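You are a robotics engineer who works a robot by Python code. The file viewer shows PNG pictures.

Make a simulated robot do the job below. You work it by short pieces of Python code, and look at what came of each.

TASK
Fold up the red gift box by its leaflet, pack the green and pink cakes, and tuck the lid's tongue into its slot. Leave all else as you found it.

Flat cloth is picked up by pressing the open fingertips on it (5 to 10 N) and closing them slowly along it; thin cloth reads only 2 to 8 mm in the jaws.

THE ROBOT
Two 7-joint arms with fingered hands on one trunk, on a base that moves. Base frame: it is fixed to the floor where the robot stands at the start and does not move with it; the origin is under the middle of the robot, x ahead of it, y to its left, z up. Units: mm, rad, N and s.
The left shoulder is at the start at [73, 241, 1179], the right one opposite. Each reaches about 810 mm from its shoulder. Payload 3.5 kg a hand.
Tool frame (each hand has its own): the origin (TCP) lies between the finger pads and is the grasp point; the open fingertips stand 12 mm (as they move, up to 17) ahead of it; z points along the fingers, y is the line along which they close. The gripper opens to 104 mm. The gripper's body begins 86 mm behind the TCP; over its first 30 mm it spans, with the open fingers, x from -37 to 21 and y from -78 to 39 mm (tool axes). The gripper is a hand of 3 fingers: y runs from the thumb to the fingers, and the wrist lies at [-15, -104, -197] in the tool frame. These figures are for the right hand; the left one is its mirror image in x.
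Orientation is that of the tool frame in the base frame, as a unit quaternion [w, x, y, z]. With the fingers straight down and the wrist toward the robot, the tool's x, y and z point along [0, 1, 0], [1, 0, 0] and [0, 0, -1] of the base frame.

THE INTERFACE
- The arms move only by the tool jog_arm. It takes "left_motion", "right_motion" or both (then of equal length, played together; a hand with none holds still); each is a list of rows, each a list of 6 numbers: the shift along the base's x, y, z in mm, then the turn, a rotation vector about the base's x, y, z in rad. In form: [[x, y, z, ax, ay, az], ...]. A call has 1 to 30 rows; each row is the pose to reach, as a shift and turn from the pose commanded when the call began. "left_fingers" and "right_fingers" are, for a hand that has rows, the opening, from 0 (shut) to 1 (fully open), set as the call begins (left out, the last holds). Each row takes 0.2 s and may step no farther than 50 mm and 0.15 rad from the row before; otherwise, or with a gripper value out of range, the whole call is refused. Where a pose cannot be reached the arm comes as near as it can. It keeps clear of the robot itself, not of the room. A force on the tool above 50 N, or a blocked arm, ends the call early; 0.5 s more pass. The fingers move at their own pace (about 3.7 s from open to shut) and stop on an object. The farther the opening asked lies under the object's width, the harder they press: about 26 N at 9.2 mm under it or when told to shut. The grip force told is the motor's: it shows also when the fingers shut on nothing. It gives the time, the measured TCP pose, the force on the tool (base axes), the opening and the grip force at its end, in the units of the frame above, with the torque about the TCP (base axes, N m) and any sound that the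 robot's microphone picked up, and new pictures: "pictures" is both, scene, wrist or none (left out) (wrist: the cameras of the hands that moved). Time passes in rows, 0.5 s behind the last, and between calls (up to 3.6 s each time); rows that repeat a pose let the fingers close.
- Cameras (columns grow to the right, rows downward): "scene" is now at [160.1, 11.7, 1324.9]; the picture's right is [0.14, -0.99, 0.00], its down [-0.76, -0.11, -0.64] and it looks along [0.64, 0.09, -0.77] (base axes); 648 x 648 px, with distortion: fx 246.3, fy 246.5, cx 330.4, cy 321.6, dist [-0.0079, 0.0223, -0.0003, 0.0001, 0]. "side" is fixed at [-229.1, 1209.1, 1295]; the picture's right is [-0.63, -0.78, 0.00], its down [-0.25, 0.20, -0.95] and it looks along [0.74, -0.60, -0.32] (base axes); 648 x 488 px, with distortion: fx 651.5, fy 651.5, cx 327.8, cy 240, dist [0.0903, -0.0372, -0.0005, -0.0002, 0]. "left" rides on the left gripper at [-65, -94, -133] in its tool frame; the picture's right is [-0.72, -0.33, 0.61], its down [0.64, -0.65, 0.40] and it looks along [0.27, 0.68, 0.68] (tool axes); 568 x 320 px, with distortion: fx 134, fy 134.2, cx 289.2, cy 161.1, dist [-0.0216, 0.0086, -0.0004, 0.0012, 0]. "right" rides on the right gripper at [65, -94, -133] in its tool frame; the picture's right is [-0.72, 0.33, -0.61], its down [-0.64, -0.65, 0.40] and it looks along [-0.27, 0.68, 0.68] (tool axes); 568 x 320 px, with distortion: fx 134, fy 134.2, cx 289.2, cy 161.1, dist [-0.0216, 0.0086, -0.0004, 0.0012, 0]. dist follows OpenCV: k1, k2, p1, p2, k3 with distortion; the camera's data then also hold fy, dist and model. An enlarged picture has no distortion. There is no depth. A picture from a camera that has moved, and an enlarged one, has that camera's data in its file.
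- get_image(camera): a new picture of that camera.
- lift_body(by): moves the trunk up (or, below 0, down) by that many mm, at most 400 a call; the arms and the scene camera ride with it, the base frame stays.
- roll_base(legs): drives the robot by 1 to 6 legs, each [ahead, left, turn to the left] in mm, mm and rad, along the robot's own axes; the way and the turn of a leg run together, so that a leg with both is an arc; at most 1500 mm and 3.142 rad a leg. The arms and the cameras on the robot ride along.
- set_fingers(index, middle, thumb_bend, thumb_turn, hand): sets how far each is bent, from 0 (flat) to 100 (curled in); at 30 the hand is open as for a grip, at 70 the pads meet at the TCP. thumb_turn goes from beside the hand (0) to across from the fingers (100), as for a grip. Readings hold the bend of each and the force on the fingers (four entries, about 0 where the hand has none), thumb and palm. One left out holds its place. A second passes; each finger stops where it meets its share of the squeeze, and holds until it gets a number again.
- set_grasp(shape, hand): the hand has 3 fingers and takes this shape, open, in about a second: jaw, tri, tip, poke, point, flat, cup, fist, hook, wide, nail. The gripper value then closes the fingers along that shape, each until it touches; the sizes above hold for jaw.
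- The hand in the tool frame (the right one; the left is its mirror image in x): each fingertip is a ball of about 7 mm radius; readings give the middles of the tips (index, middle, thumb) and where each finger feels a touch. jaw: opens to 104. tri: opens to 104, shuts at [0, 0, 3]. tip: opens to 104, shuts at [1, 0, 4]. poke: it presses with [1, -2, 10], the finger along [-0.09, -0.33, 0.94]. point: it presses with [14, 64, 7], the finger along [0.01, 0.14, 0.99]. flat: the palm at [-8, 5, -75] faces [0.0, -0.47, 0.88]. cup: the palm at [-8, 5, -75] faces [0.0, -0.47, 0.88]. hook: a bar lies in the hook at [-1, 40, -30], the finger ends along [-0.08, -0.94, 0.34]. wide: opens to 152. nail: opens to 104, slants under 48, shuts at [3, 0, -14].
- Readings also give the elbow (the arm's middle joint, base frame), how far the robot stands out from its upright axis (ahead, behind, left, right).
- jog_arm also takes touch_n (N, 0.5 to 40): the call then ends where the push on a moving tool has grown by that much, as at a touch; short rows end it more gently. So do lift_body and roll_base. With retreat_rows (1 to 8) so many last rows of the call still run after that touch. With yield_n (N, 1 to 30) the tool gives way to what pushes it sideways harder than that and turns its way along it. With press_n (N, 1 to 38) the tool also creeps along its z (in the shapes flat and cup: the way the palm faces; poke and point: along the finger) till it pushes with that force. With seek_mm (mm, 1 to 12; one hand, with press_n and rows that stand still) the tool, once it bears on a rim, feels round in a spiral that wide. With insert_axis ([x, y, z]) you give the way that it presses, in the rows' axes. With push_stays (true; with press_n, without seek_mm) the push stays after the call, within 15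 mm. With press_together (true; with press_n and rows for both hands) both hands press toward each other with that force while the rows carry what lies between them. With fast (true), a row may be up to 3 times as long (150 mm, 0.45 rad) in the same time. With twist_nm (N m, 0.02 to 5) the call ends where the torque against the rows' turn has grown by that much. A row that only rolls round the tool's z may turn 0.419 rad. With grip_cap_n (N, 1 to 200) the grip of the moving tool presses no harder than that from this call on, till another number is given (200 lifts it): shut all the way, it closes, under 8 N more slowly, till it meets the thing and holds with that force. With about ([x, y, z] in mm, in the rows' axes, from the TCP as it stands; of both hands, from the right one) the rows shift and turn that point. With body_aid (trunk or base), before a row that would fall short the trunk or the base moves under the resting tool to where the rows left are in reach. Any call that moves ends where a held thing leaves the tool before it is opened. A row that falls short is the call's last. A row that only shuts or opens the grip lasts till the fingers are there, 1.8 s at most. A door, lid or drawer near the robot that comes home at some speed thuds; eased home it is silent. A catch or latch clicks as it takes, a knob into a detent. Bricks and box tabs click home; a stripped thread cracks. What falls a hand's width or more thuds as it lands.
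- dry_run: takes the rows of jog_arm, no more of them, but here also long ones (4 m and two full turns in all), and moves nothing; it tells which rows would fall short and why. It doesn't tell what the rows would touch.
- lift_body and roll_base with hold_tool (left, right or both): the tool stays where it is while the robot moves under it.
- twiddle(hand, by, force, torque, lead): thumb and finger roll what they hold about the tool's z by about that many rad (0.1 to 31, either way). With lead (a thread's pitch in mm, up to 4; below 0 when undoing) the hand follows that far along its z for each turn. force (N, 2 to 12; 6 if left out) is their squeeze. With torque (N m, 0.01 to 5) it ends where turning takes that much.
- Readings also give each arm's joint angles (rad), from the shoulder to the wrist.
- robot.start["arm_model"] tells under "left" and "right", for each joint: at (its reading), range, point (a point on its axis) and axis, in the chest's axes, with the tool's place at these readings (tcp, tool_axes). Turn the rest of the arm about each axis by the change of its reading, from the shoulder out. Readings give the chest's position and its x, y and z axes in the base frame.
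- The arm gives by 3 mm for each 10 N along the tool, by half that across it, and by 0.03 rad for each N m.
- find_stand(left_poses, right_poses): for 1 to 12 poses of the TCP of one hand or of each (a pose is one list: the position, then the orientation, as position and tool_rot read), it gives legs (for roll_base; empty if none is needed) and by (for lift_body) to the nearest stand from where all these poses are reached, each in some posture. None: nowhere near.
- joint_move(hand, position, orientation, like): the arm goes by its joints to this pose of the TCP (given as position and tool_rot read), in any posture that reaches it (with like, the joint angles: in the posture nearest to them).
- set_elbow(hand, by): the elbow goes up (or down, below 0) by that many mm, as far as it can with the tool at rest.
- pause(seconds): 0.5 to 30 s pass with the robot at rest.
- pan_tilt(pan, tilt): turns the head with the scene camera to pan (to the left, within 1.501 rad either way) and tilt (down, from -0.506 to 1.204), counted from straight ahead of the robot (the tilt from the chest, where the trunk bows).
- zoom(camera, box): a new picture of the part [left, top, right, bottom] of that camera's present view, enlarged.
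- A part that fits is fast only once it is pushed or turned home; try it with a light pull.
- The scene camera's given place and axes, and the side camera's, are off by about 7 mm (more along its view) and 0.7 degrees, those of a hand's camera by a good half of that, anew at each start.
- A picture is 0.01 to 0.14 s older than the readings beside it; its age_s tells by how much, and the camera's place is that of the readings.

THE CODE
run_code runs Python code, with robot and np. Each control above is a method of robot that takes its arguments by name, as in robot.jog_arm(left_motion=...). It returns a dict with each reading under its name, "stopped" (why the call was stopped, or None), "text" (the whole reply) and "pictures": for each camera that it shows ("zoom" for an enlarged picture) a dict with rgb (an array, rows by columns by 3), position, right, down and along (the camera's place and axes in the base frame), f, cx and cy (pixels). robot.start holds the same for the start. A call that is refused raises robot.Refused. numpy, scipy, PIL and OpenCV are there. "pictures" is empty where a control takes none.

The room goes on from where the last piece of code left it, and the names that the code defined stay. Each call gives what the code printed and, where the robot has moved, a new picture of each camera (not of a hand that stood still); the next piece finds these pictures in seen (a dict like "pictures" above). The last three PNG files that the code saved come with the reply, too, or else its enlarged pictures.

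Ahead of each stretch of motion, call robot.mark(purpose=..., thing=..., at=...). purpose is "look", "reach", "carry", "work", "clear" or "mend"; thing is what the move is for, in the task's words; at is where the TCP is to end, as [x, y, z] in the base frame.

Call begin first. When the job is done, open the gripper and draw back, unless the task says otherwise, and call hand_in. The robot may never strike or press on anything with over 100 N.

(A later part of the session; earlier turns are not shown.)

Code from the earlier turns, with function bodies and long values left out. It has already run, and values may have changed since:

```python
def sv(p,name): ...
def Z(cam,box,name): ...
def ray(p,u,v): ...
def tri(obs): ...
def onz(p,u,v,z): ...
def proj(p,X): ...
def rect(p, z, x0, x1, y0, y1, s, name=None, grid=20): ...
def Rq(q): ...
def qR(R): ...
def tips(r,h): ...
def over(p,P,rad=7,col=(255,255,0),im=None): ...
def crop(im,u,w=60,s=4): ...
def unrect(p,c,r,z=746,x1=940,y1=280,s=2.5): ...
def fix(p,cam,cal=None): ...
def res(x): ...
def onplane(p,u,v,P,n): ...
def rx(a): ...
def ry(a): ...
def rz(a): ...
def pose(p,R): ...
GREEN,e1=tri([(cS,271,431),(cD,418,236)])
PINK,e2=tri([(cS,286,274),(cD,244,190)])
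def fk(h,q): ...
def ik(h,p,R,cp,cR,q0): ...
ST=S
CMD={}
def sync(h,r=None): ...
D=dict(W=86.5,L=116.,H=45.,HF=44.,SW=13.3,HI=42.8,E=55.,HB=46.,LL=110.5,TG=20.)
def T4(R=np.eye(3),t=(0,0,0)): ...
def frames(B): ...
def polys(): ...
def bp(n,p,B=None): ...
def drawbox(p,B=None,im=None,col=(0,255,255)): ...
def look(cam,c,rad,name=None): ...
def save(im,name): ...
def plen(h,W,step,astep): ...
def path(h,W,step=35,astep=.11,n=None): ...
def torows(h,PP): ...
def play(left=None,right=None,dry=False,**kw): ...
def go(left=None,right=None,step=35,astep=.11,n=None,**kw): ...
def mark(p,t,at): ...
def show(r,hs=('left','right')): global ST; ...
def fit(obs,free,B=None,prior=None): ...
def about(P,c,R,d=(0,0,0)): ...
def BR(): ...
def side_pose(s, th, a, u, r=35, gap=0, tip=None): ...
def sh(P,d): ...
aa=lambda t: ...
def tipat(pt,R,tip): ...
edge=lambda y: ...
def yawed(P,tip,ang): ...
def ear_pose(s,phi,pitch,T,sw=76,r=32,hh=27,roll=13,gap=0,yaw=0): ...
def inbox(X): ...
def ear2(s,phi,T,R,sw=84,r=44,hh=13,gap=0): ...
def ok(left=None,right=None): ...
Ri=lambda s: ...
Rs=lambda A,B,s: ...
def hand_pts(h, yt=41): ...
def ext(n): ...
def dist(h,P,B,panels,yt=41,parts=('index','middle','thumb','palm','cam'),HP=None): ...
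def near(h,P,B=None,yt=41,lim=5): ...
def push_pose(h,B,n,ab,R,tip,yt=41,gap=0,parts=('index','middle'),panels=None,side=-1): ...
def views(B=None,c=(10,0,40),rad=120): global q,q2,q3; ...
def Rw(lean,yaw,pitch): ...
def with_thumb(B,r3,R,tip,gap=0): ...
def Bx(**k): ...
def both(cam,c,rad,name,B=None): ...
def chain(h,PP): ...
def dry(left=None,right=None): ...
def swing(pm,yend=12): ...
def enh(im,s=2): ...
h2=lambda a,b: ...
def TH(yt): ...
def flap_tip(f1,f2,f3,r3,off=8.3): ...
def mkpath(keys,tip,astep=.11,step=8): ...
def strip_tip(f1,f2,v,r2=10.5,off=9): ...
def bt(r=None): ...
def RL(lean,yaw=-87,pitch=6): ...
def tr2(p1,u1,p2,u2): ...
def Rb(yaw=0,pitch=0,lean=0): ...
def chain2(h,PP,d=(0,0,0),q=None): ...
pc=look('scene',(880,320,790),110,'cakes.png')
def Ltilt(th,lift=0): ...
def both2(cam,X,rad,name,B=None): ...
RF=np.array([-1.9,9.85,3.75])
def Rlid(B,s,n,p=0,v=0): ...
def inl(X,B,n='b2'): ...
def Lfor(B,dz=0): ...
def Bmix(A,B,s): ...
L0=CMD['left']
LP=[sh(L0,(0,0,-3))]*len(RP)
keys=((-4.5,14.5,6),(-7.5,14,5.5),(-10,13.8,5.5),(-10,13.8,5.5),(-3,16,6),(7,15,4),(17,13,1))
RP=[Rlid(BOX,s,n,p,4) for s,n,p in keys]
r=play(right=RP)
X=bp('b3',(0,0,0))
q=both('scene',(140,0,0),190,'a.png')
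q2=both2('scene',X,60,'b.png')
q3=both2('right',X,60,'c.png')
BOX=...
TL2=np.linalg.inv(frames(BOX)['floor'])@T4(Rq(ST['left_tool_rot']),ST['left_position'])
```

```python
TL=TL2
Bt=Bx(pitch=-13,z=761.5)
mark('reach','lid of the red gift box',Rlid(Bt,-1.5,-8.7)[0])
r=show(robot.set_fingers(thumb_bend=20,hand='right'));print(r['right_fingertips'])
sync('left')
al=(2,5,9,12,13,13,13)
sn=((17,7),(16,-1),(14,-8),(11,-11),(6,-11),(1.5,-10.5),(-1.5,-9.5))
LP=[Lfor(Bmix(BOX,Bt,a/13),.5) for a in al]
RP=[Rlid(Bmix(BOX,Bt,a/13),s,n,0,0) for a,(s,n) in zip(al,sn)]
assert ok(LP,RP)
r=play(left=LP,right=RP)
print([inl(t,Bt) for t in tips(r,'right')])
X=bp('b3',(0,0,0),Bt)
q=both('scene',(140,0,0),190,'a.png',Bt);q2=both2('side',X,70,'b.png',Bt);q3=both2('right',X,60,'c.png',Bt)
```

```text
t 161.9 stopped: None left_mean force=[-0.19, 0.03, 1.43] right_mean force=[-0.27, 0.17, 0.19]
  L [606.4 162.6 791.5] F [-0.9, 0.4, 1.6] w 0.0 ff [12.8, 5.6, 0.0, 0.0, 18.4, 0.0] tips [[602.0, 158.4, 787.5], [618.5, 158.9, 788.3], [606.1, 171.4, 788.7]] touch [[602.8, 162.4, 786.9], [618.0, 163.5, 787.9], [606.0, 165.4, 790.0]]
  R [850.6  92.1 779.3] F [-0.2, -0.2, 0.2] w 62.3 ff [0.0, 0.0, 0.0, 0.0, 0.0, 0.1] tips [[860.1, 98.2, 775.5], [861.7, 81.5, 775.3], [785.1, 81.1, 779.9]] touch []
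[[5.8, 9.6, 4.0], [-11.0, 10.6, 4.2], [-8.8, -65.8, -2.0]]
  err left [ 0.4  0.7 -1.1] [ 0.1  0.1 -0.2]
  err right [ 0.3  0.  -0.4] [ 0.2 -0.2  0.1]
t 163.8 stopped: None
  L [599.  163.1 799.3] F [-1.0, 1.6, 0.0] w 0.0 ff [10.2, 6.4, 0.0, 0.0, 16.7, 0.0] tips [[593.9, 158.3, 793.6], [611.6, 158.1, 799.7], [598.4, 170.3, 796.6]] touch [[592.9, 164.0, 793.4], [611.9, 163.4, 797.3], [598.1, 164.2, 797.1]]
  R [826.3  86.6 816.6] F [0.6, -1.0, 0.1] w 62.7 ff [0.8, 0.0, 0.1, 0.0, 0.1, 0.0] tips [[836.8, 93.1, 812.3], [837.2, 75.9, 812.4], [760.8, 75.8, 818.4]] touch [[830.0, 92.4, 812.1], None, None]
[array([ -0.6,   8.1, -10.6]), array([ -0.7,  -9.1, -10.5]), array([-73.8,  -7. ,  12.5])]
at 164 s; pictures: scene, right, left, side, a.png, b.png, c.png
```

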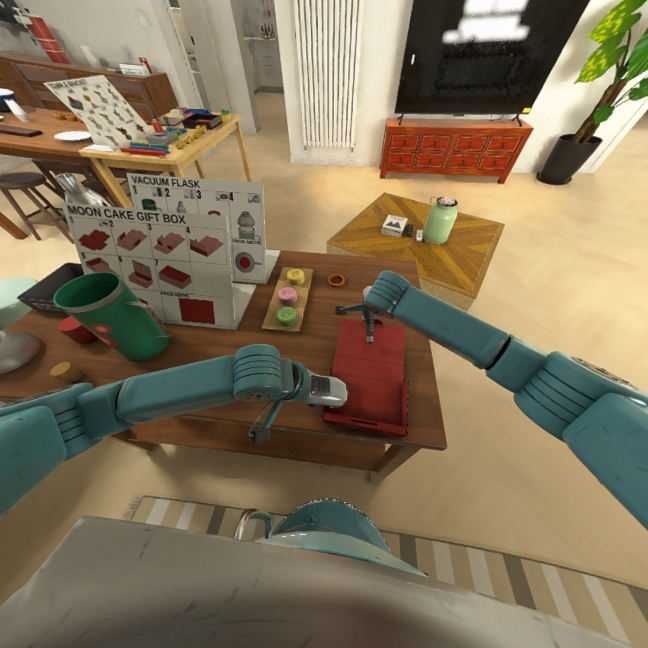

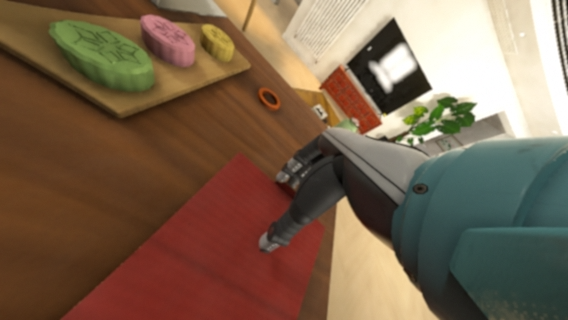

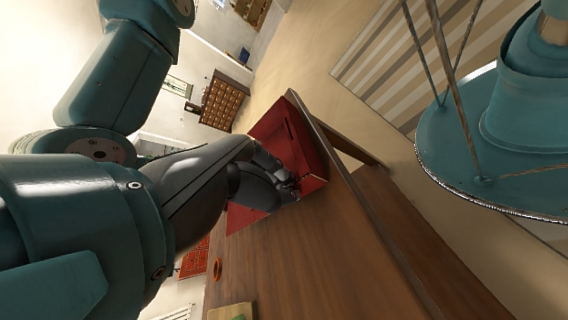

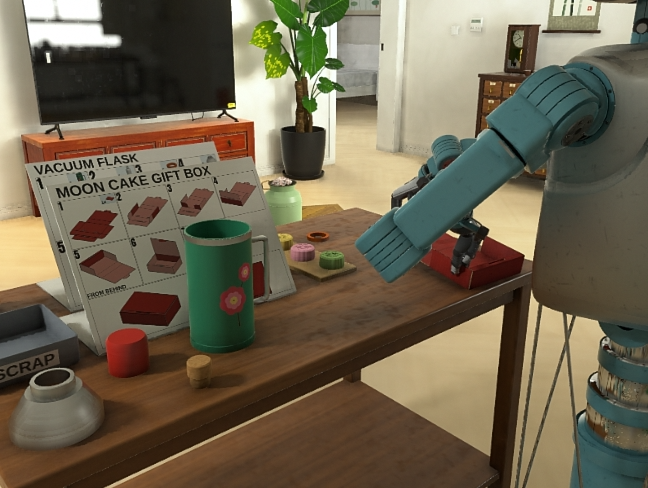

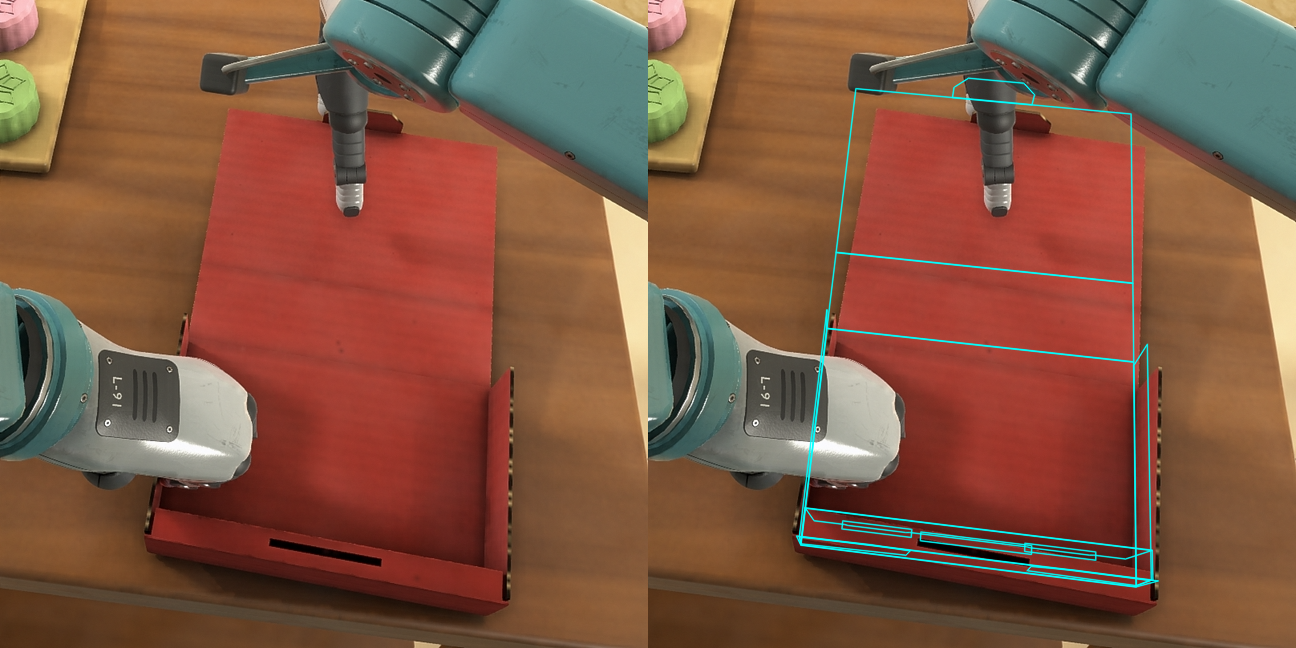

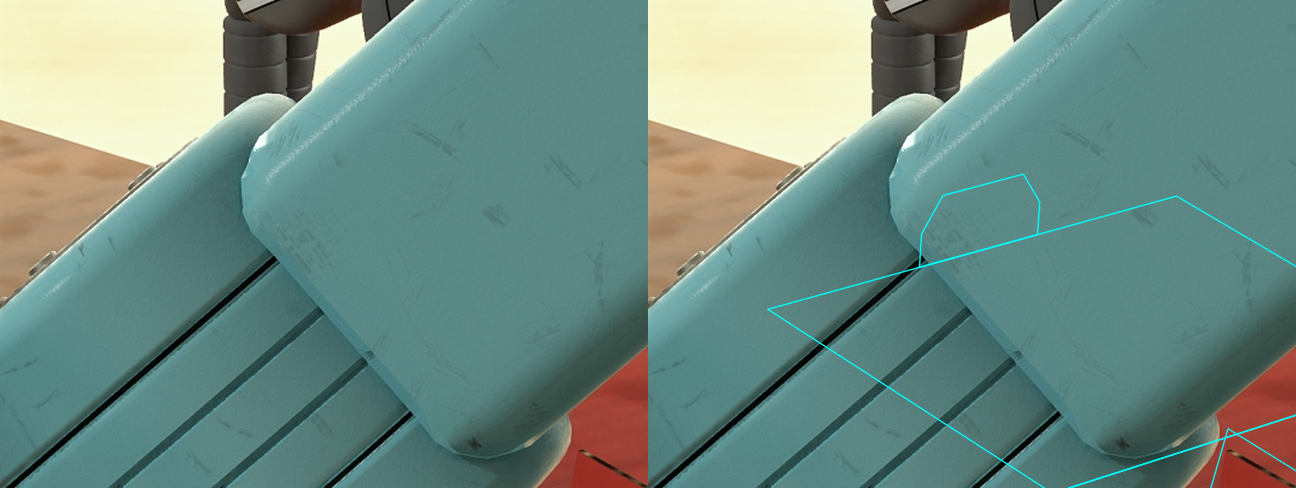

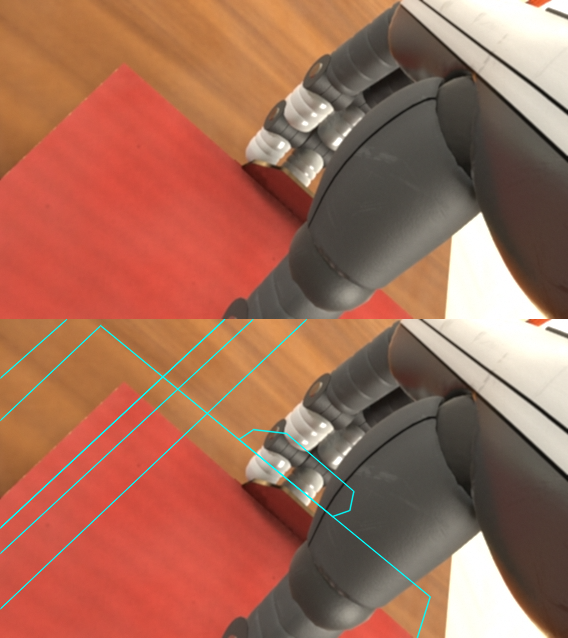

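```python
q2=both('side',(60,0,20),110,'b.png',Bt)
Bn=fit([(q,'b2',(110.5,86.5,.8),(228,109)),(q,'b2',(110.5,-86.5,.8),(497,147)),(q,'f1',(-44,86.5,-.8),(144,536)),(q,'f1',(-44,-86.5,-.8),(509,603)),(q,'f1',(0,86.5,-.8),(146,550)),(q,'f1',(0,-86.5,-.8),(486,615)),
(q3,'b2',(110.5,86.5,.8),(124,64)),(q3,'b3',(.8,25,.8),(243,167)),(q3,'b3',(20,17,.8),(278,166))],['x','y','z','yaw','pitch','b3'],Bt)
print([inl(t,Bn) for t in tips(ST,'right')],bp('b3',(0,0,0),Bn))
save(drawbox(q2,Bn),'b.png')
```

```text
{'x': 561.6, 'y': 78.6, 'z': 763.0, 'yaw': -1.8, 'pitch': -8.6, 'b3': 83.6} res [ 1.2 -0.4  2.3 -0.1 -0.1 -0.8 -0.7  0.1  1.1  0.2  0.1  0.  -2.  -1.5
 -2.1 -0.1  0.6  0.2]
[array([ 6.4, 23.4,  7.9]), array([7.4, 6.2, 7.8]), array([-67.3,   3.6,  25.1])] [830.89627598  69.91120541 803.57838946]
at 164 s; pictures: b.png
```

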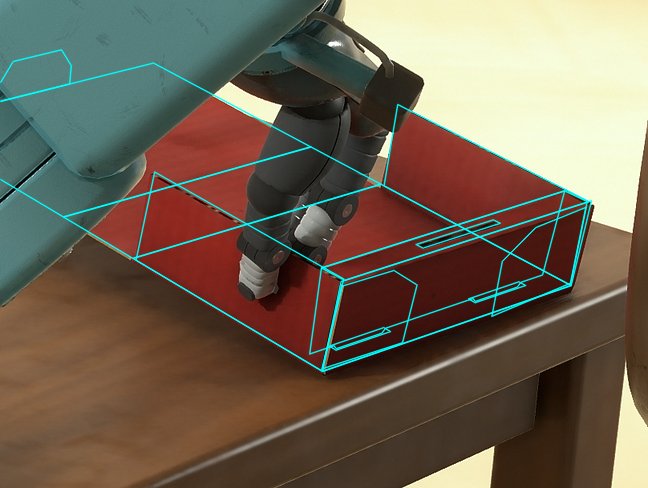

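```python
P0=CMD['right']
LP=[Lfor(Bx(pitch=-a,z=761.5),0) for a in(13,14,17,19.5)]
RP=[(P0[0]+np.array(d),P0[1]) for d in((8,-1,0),(14,-3,0),(15,-5,0),(14,-6,0))]
mark('reach','lid of the red gift box',RP[-1][0])
r=play(left=LP,right=RP)
Bt=dict(Bn,pitch=-15,yaw=0,x=565,b3=78)
X=bp('b3',(0,0,0),Bt)
q=both('scene',(140,0,20),190,'a.png',Bt);q2=both('side',(140,0,40),140,'b.png',Bt);q3=both2('right',X,70,'c.png',Bt)
```

```text
err left [ 0.2 -0.4  0.3] [-0.   0.1 -0.2]
  err right [0.5 1.1 0.1] [0.2 0.  0.1]
t 165.1 stopped: None
  L [594.2 161.8 803.5] F [-0.5, 0.5, 0.5] w 0.0 ff [12.7, 5.4, 0.0, 0.0, 18.2, 0.0] tips [[586.6, 157.8, 796.3], [606.0, 156.1, 804.2], [593.2, 168.6, 800.7]] touch [[587.1, 163.0, 796.1], [605.9, 162.2, 803.8], [592.3, 164.1, 801.5]]
  R [840.5  81.7 817.1] F [-0.3, 0.6, 0.2] w 62.7 ff [0.0, 0.1, 0.0, 0.0, 0.2, 0.1] tips [[851.0, 88.2, 812.8], [851.4, 71.0, 812.9], [775.0, 70.9, 819.1]] touch []
at 165 s; pictures: scene, right, left, side, a.png, b.png, c.png
```

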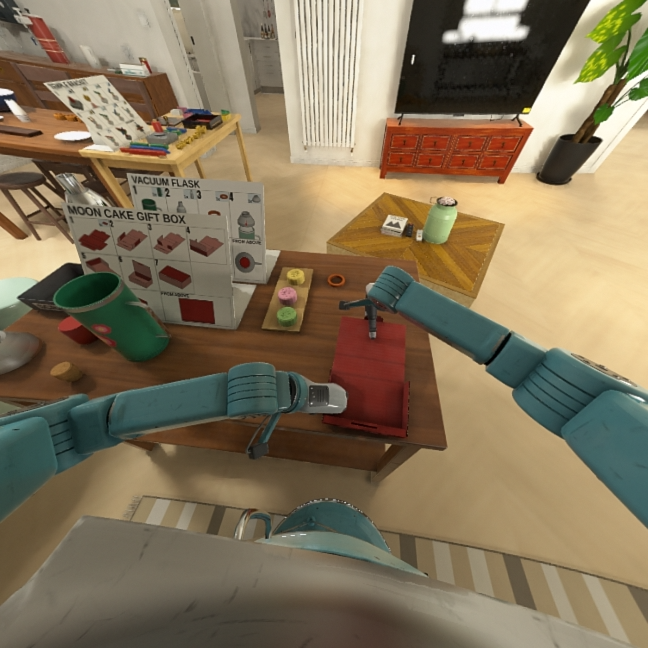

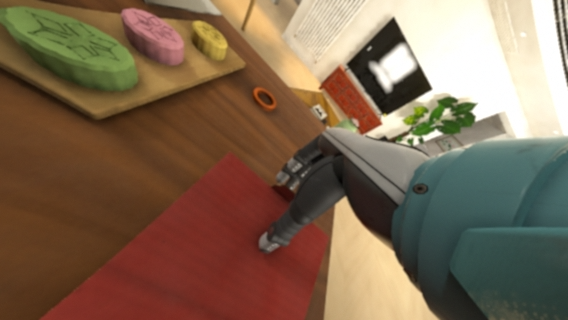

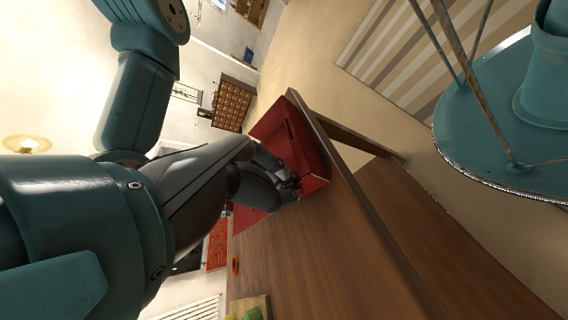

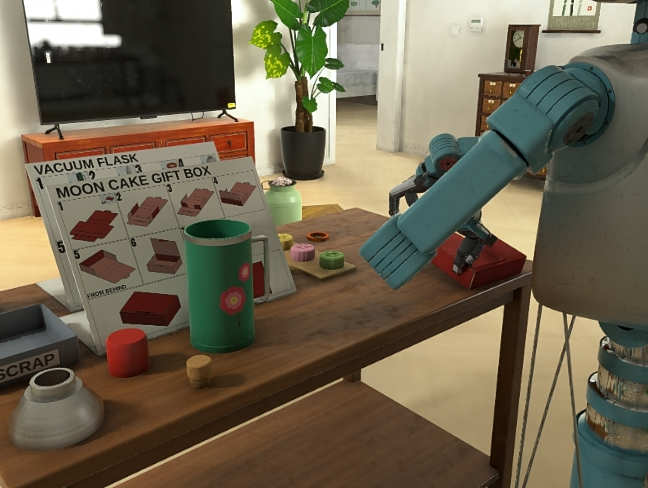

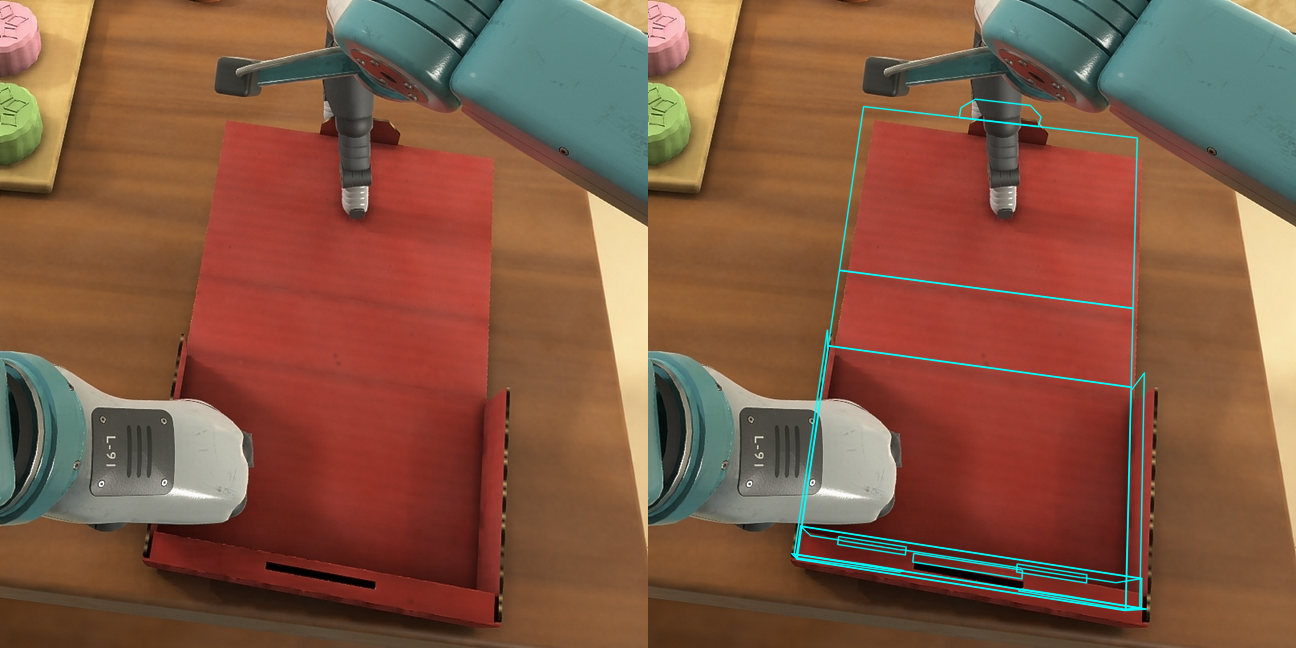

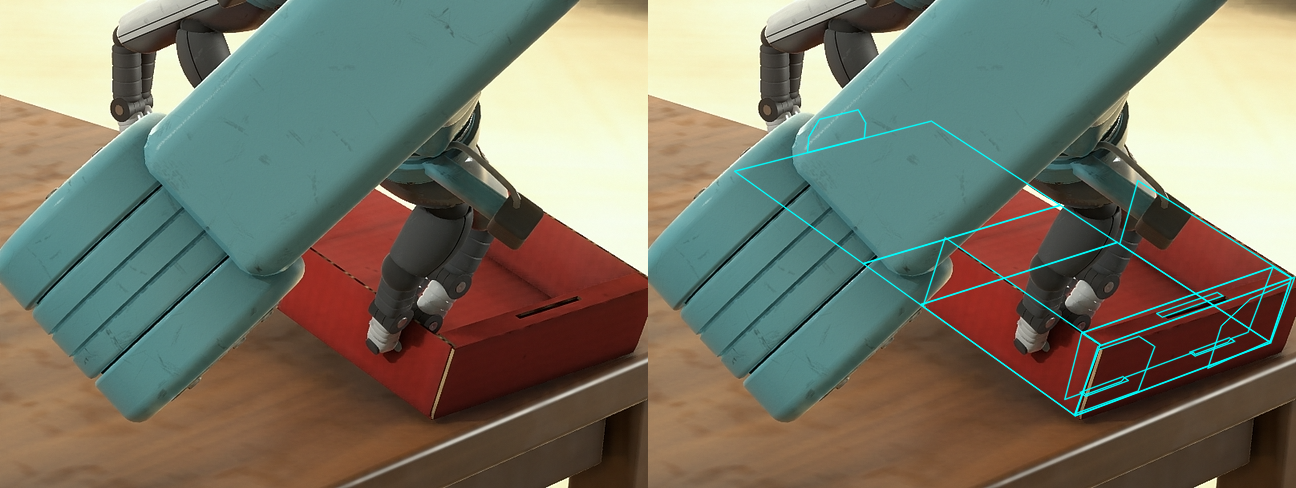

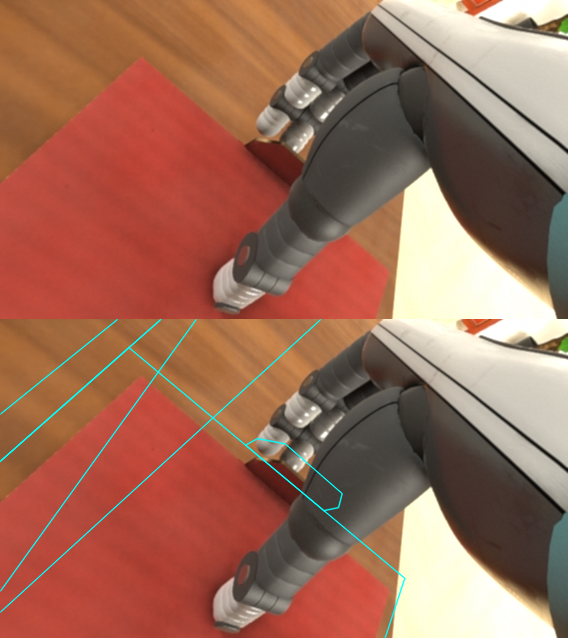

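```python
Bn=fit([(q,'b2',(110.5,86.5,.8),(226,121)),(q,'b2',(110.5,-86.5,.8),(494,158)),(q,'f1',(-44,86.5,-.8),(143,560)),(q,'f1',(-44,-86.5,-.8),(501,626)),(q,'floor',(116,-86.5,.8),(486,397)),
(q2,'f1',(-44,86.5,0),(453,348)),(q2,'f1',(0,86.5,0),(433,418)),(q2,'f1',(0,-86.5,-.8),(633,352)),
(q3,'b2',(110.5,86.5,.8),(141,57)),(q3,'b2',(110.5,-86.5,.8),(389,270)),(q3,'b3',(.8,25,.8),(245,144)),(q3,'b3',(20,17,.8),(276,141))],['x','y','z','yaw','pitch','roll','b1','b3'],Bt)
print([inl(t,Bn) for t in tips(ST,'right')],bp('b3',(0,0,0),Bn),bp('floor',(0,86,0),Bn),bp('floor',(0,-86,0),Bn))
print((np.linalg.inv(frames(Bn)['floor'])@T4(Rq(ST['left_tool_rot']),ST['left_position'])).round(2))
```

```text
{'x': 561.7, 'y': 77.4, 'z': 760.5, 'yaw': -1.4, 'pitch': -15.0, 'roll': 0.8, 'b1': -4.9, 'b3': 72.7} res [ 0.2 -0.9  0.7 -0.2  1.2 -0.4 -0.5 -0.8  1.6  0.9  0.2  0.2 -1.5 -0.1
 -0.9 -0.5 -2.  -0.8 -0.5  0.9 -2.   1.   1.3  0.4]
[array([21.6, 17.6, -9.4]), array([22.4,  0.5, -9.3]), array([-51.7,  -1.2,  10.3])] [827.74947064  71.0046888  818.07224678] [563.53004081 163.37545698 761.73373222] [559.91910281  -8.56953809 759.30890263]
[[ 9.800e-01  1.900e-01  9.000e-02  4.048e+01]
 [ 1.900e-01 -9.800e-01  6.000e-02  8.566e+01]
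 [ 1.000e-01 -4.000e-02 -9.900e-01  3.238e+01]
 [ 0.000e+00  0.000e+00  0.000e+00  1.000e+00]]
at 165 s; pictures: none, as the robot has not moved
```

```python
BOX['b3']=78;Bn['b3']=78
RP=[Rlid(Bn,s,n,0,v) for s,n,v in((12,-10.5,4),(4,-10.5,0),(-.5,-10,0))]
for a,s,n in((14,-2,-8.7),(21,-3.5,-8.2),(30,-5.5,-7.6),(40,-8,-7),(50,-11,-7)):
    RP.append(Rlid(dict(Bn,b1=a-15),s,n,0,0))
assert ok(right=RP)
mark('work','back wall and lid of the red gift box',RP[-1][0])
r=play(right=RP)
Bt=dict(Bn,b1=35)
X=bp('b3',(0,0,0),Bt)
q=both('scene',(120,0,40),190,'a.png',Bt);q2=both('side',(120,0,60),140,'b.png',Bt);q3=both2('right',X,70,'c.png',Bt)
```

```text
err right [ 0.3 -0.1  1.5] [ 0.1 -0.1  0.3]
t 167.2 stopped: None
  L [594.3 161.7 803.7] F [0.2, -0.9, 1.1] w 0.0 ff [11.5, 7.7, 0.1, 0.0, 18.9, 0.0] tips [[591.1, 157.6, 797.9], [605.3, 157.3, 804.3], [593.9, 168.3, 800.8]] touch [[591.4, 162.6, 798.1], [606.2, 161.8, 804.9], [593.3, 163.7, 801.5]]
  R [763.   73.1 902.9] F [1.0, -0.4, -0.6] w 62.6 ff [0.7, 0.1, 0.0, 0.0, 0.2, 0.0] tips [[772.0, 79.2, 897.8], [773.4, 61.9, 898.7], [697.0, 65.6, 904.8]] touch [[775.4, 81.0, 919.6], None, None]
at 167 s; pictures: scene, right, side, a.png, b.png, c.png
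```

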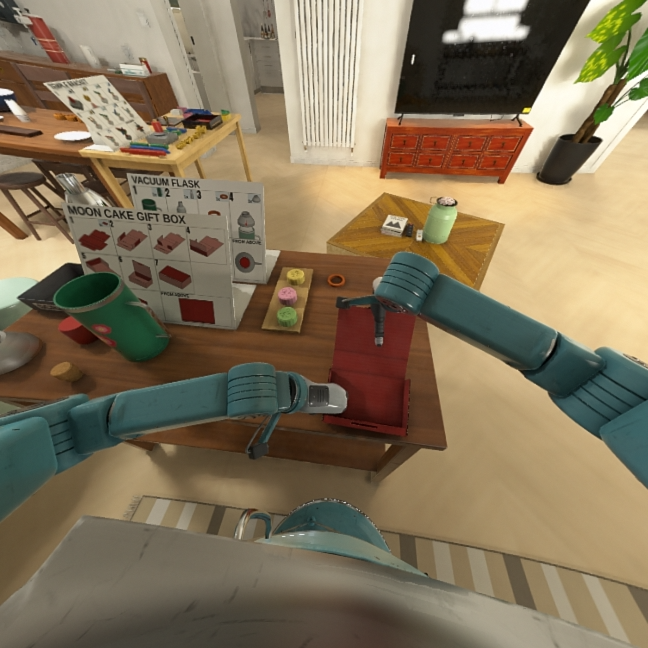

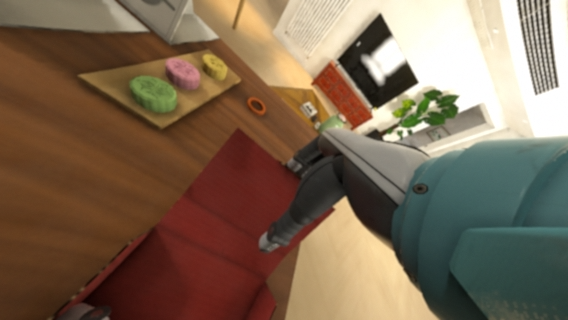

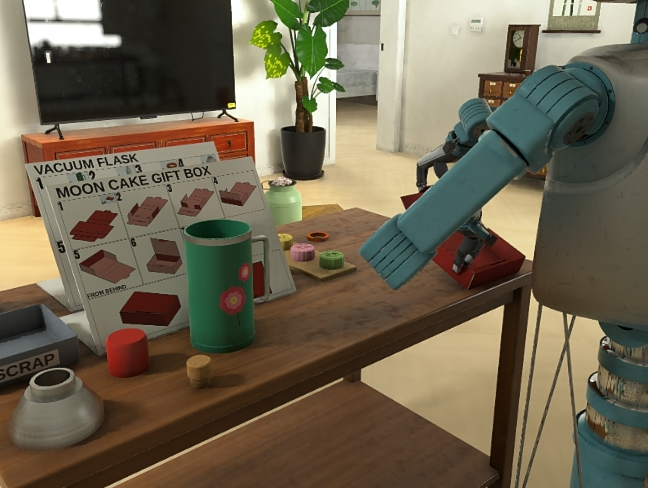

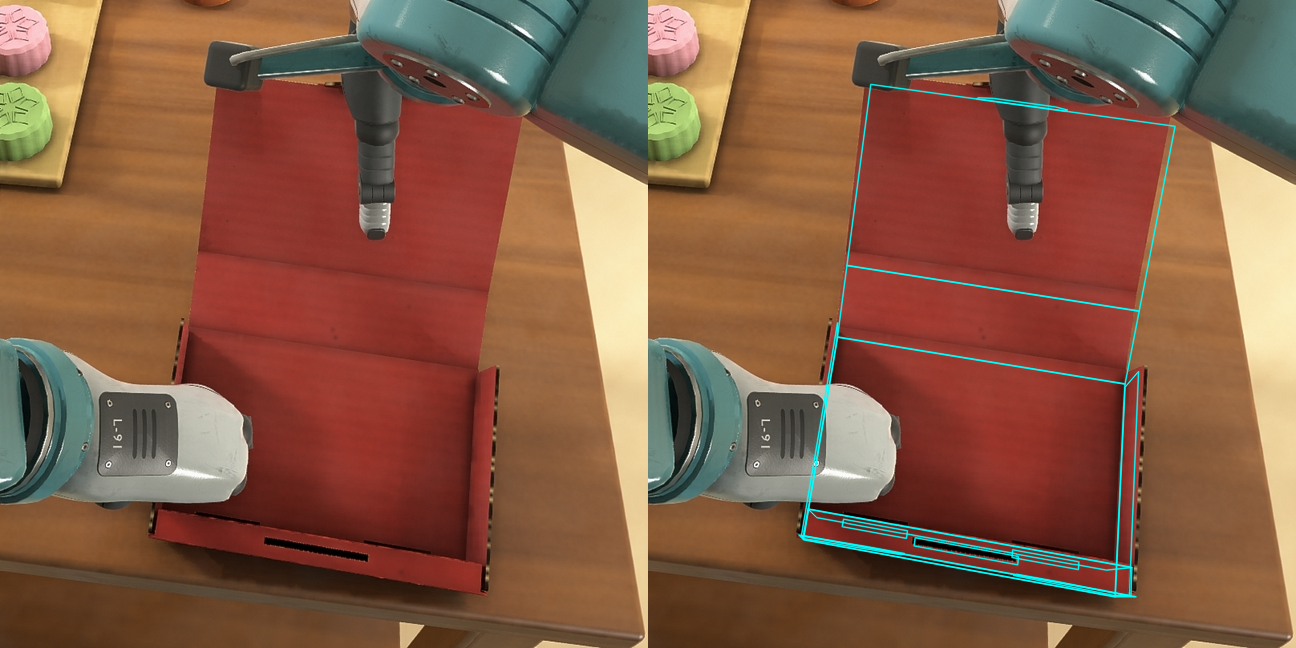

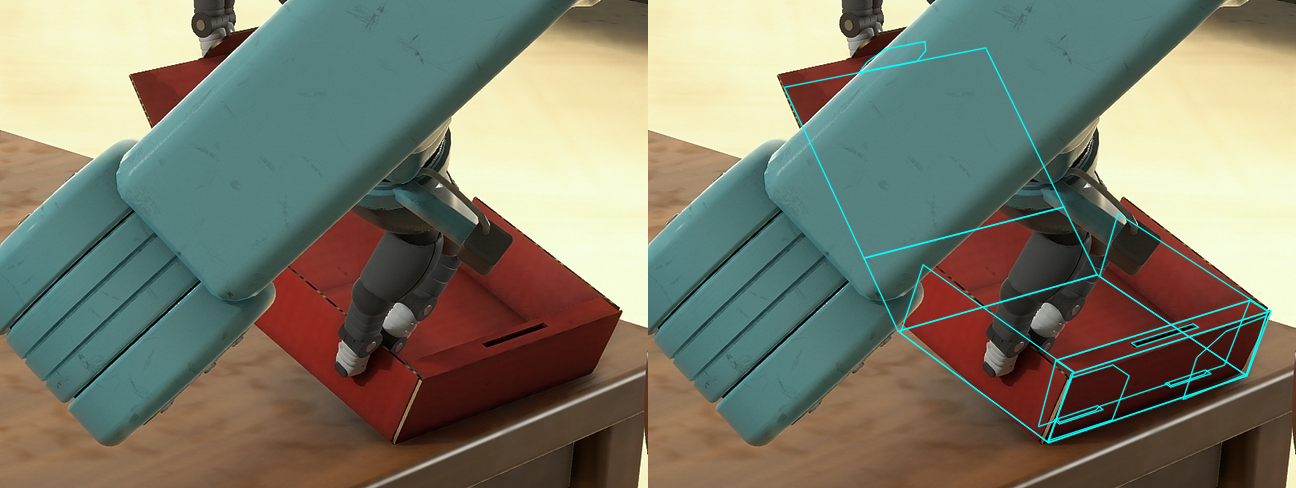

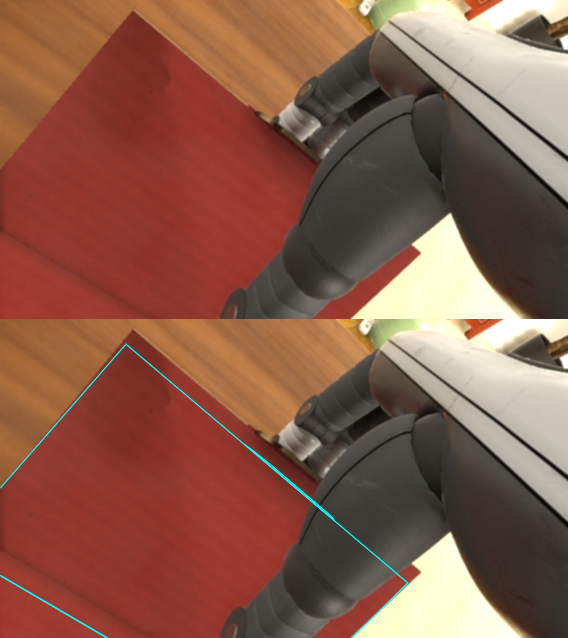

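```python
BF=Bx(x=586,y=77,yaw=2.5,pitch=0,roll=0,z=761.2,b1=0,b2=0)
LP=[];RP=[]
for k,(a,s) in zip((.12,.3,.5,.7,.88,1,1,1),((52,-12),(56,-14),(61,-17),(67,-20),(74,-23),(82,-26),(91,-28),(99,-30))):
    LP.append(Lfor(Bmix(Bx(pitch=-19.5,z=761.5),dict(BF,pitch=2),k),0))
    Bk=Bmix(Bn,dict(BF,x=584,yaw=1.5),k);b2=np.interp(a,[50,99],[0,12]);Bk.update(b1=a+Bk['pitch']-b2,b2=b2)
    RP.append(Rlid(Bk,s,-7,0,0))
LP[-2]=(LP[-2][0]+[0,0,-2],LP[-2][1]);LP[-1]=(LP[-1][0]+[0,0,-3],LP[-1][1])
assert ok(LP,RP)
mark('work','back wall and lid of the red gift box',RP[-1][0])
r=play(left=LP,right=RP)
BOX.update(Bk);bt()
q=both('scene',(70,0,60),150,'a.png');q2=both('side',(70,0,70),130,'b.png');q3=both('right',(100,0,60),120,'c.png')
```

```text
err left [-0.7 -0.   2.6] [-0.1  0.2 -0.2]
  err right [0.5 0.  1. ] [ 0.  -0.2 -0.2]
t 169.4 stopped: None
  L [621.7 163.1 789.8] F [-3.3, 1.9, 9.3] w 0.0 ff [12.6, 6.6, 0.1, 0.0, 20.9, 0.1] tips [[616.6, 158.8, 785.7], [633.2, 159.4, 787.3], [619.9, 170.4, 786.4]] touch [[616.5, 164.0, 785.6], [633.3, 163.9, 786.9], [620.0, 165.6, 787.9]]
  R [687.3  81.6 892.5] F [0.9, -0.2, 1.0] w 62.9 ff [0.1, 0.4, 0.0, 0.0, 0.0, 0.0] tips [[696.8, 87.1, 888.8], [696.2, 71.7, 888.5], [619.9, 72.0, 895.0]] touch [None, [689.6, 71.8, 888.4], None]
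right [[113.0, 7.2, 127.6], [112.1, -8.2, 127.3], [35.7, -6.0, 133.8]] touch [None, [105.5, -8.0, 127.2], None] Fbox [ 0.9 -0.2  1. ]
left [[34.8, 81.0, 24.5], [51.4, 81.1, 26.1], [38.4, 92.4, 25.2]] touch [[34.8, 86.1, 24.4], [51.6, 85.6, 25.7], [38.3, 87.7, 26.7]] Fbox [-3.2  2.   9.3]
at 169 s; pictures: scene, right, left, side, a.png, b.png, c.png
```

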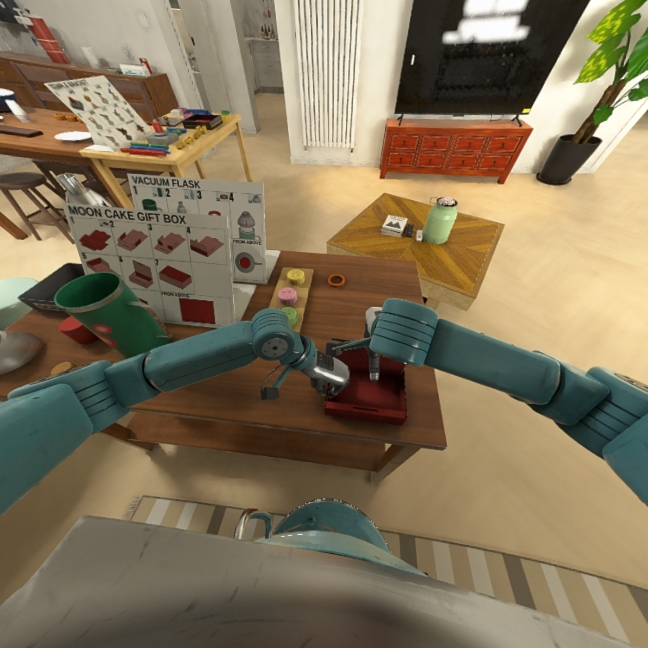

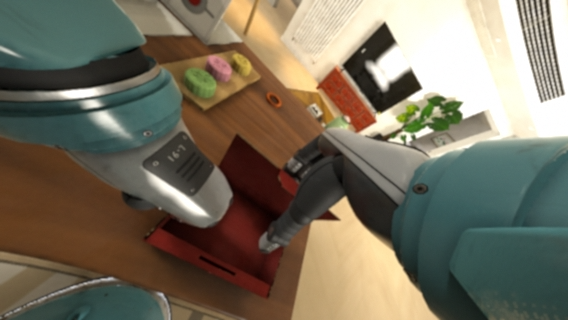

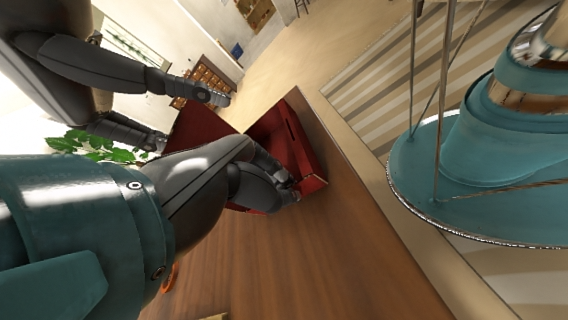

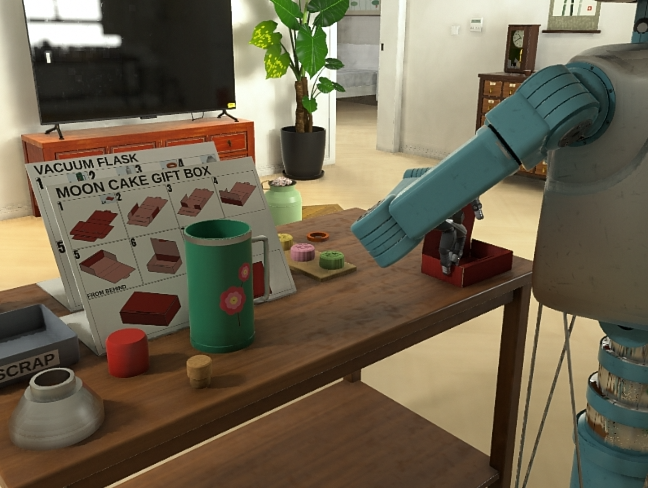

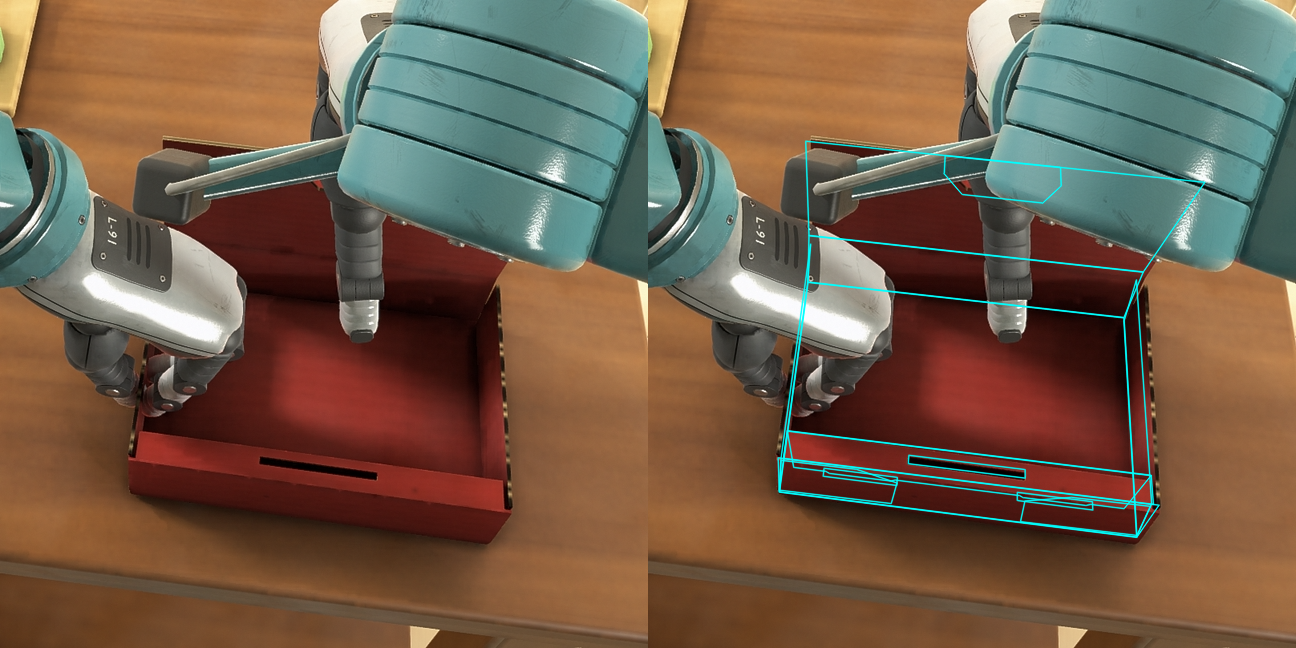

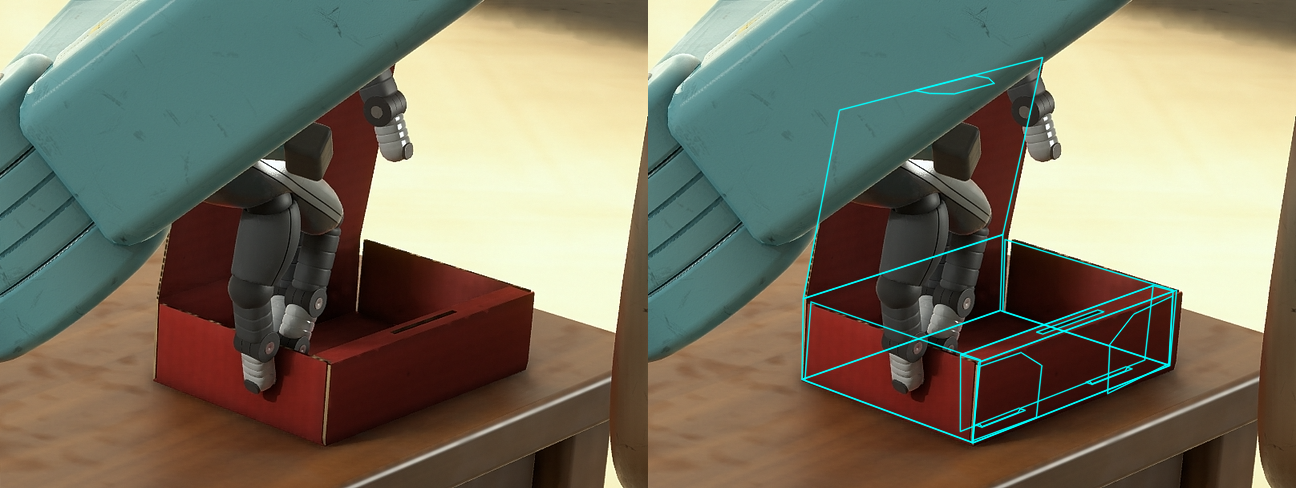

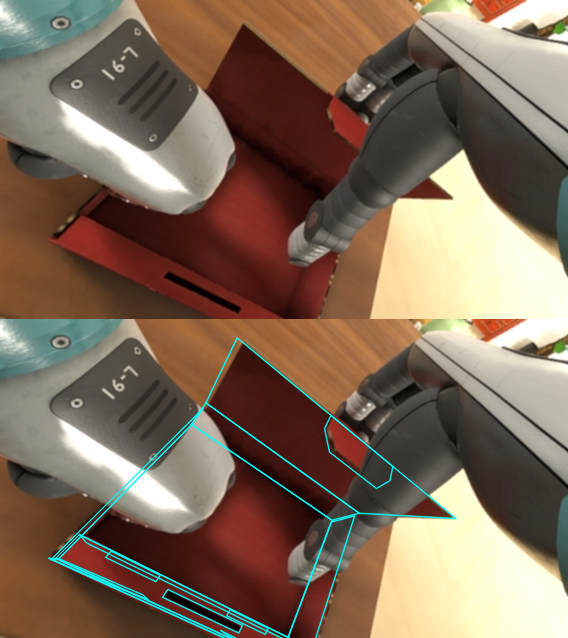

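```python
BOX.update(yaw=0.8)
RP=[]
for a,s in((93,-29),(82,-25),(70,-20),(58,-13),(48,-4),(42,10)):
    b2=np.interp(a,[45,99],[0,12]);RP.append(Rlid(Bx(b1=a-b2,b2=b2),s,-7,0,0))
L0=CMD['left'];LP=[(L0[0]+np.array([-1.5,0,4])*k,Rs(L0[1],ry(-2)@L0[1],k)) for k in(0,0,.25,.5,.75,1)]
mark('clear','lid of the red gift box',RP[-1][0])
r=play(left=LP,right=RP)
BOX.update(b1=45,b2=3)
import cv2
def circ(p,cs,name):
    im=p['rgb'].copy()
    for c in cs:
        for z in(c[2],):
            pts=np.array([proj(p,np.array([c[0]+28.5*np.cos(t),c[1]+28.5*np.sin(t),z])) for t in np.linspace(0,6.284,40)])
            cv2.polylines(im,[pts.round().astype(np.int32)],True,(0,0,255),1)
    save(im,name)
pr=look('right',(875,326,790),75);circ(pr,[GREEN,PINK],'c.png');circ(pc,[GREEN,PINK],'b.png')
q=both('scene',(110,0,50),170,'a.png')
```

```text
err left [-1.9  0.5 -0.1] [-0.1  0.4  0.1]
  err right [ 0.2 -0.2  0.1] [0.1 0.1 0. ]
t 171.2 stopped: None
  L [619.  163.6 791.1] F [0.4, -1.0, 0.1] w 0.0 ff [13.8, 4.9, 0.0, 0.0, 18.5, 0.1] tips [[614.1, 159.3, 786.8], [631.8, 159.9, 787.7], [618.1, 170.9, 789.7]] touch [[614.2, 164.1, 787.6], [631.1, 164.7, 786.8], [617.1, 166.3, 788.9]]
  R [818.7  82.  871.3] F [0.1, 0.1, -0.3] w 62.6 ff [0.0, 0.0, 0.1, 0.0, 0.1, 0.0] tips [[828.2, 87.4, 867.6], [828.5, 71.8, 867.1], [751.2, 72.9, 874.1]] touch []
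at 171 s; pictures: scene, right, side, c.png, b.png, a.png
```

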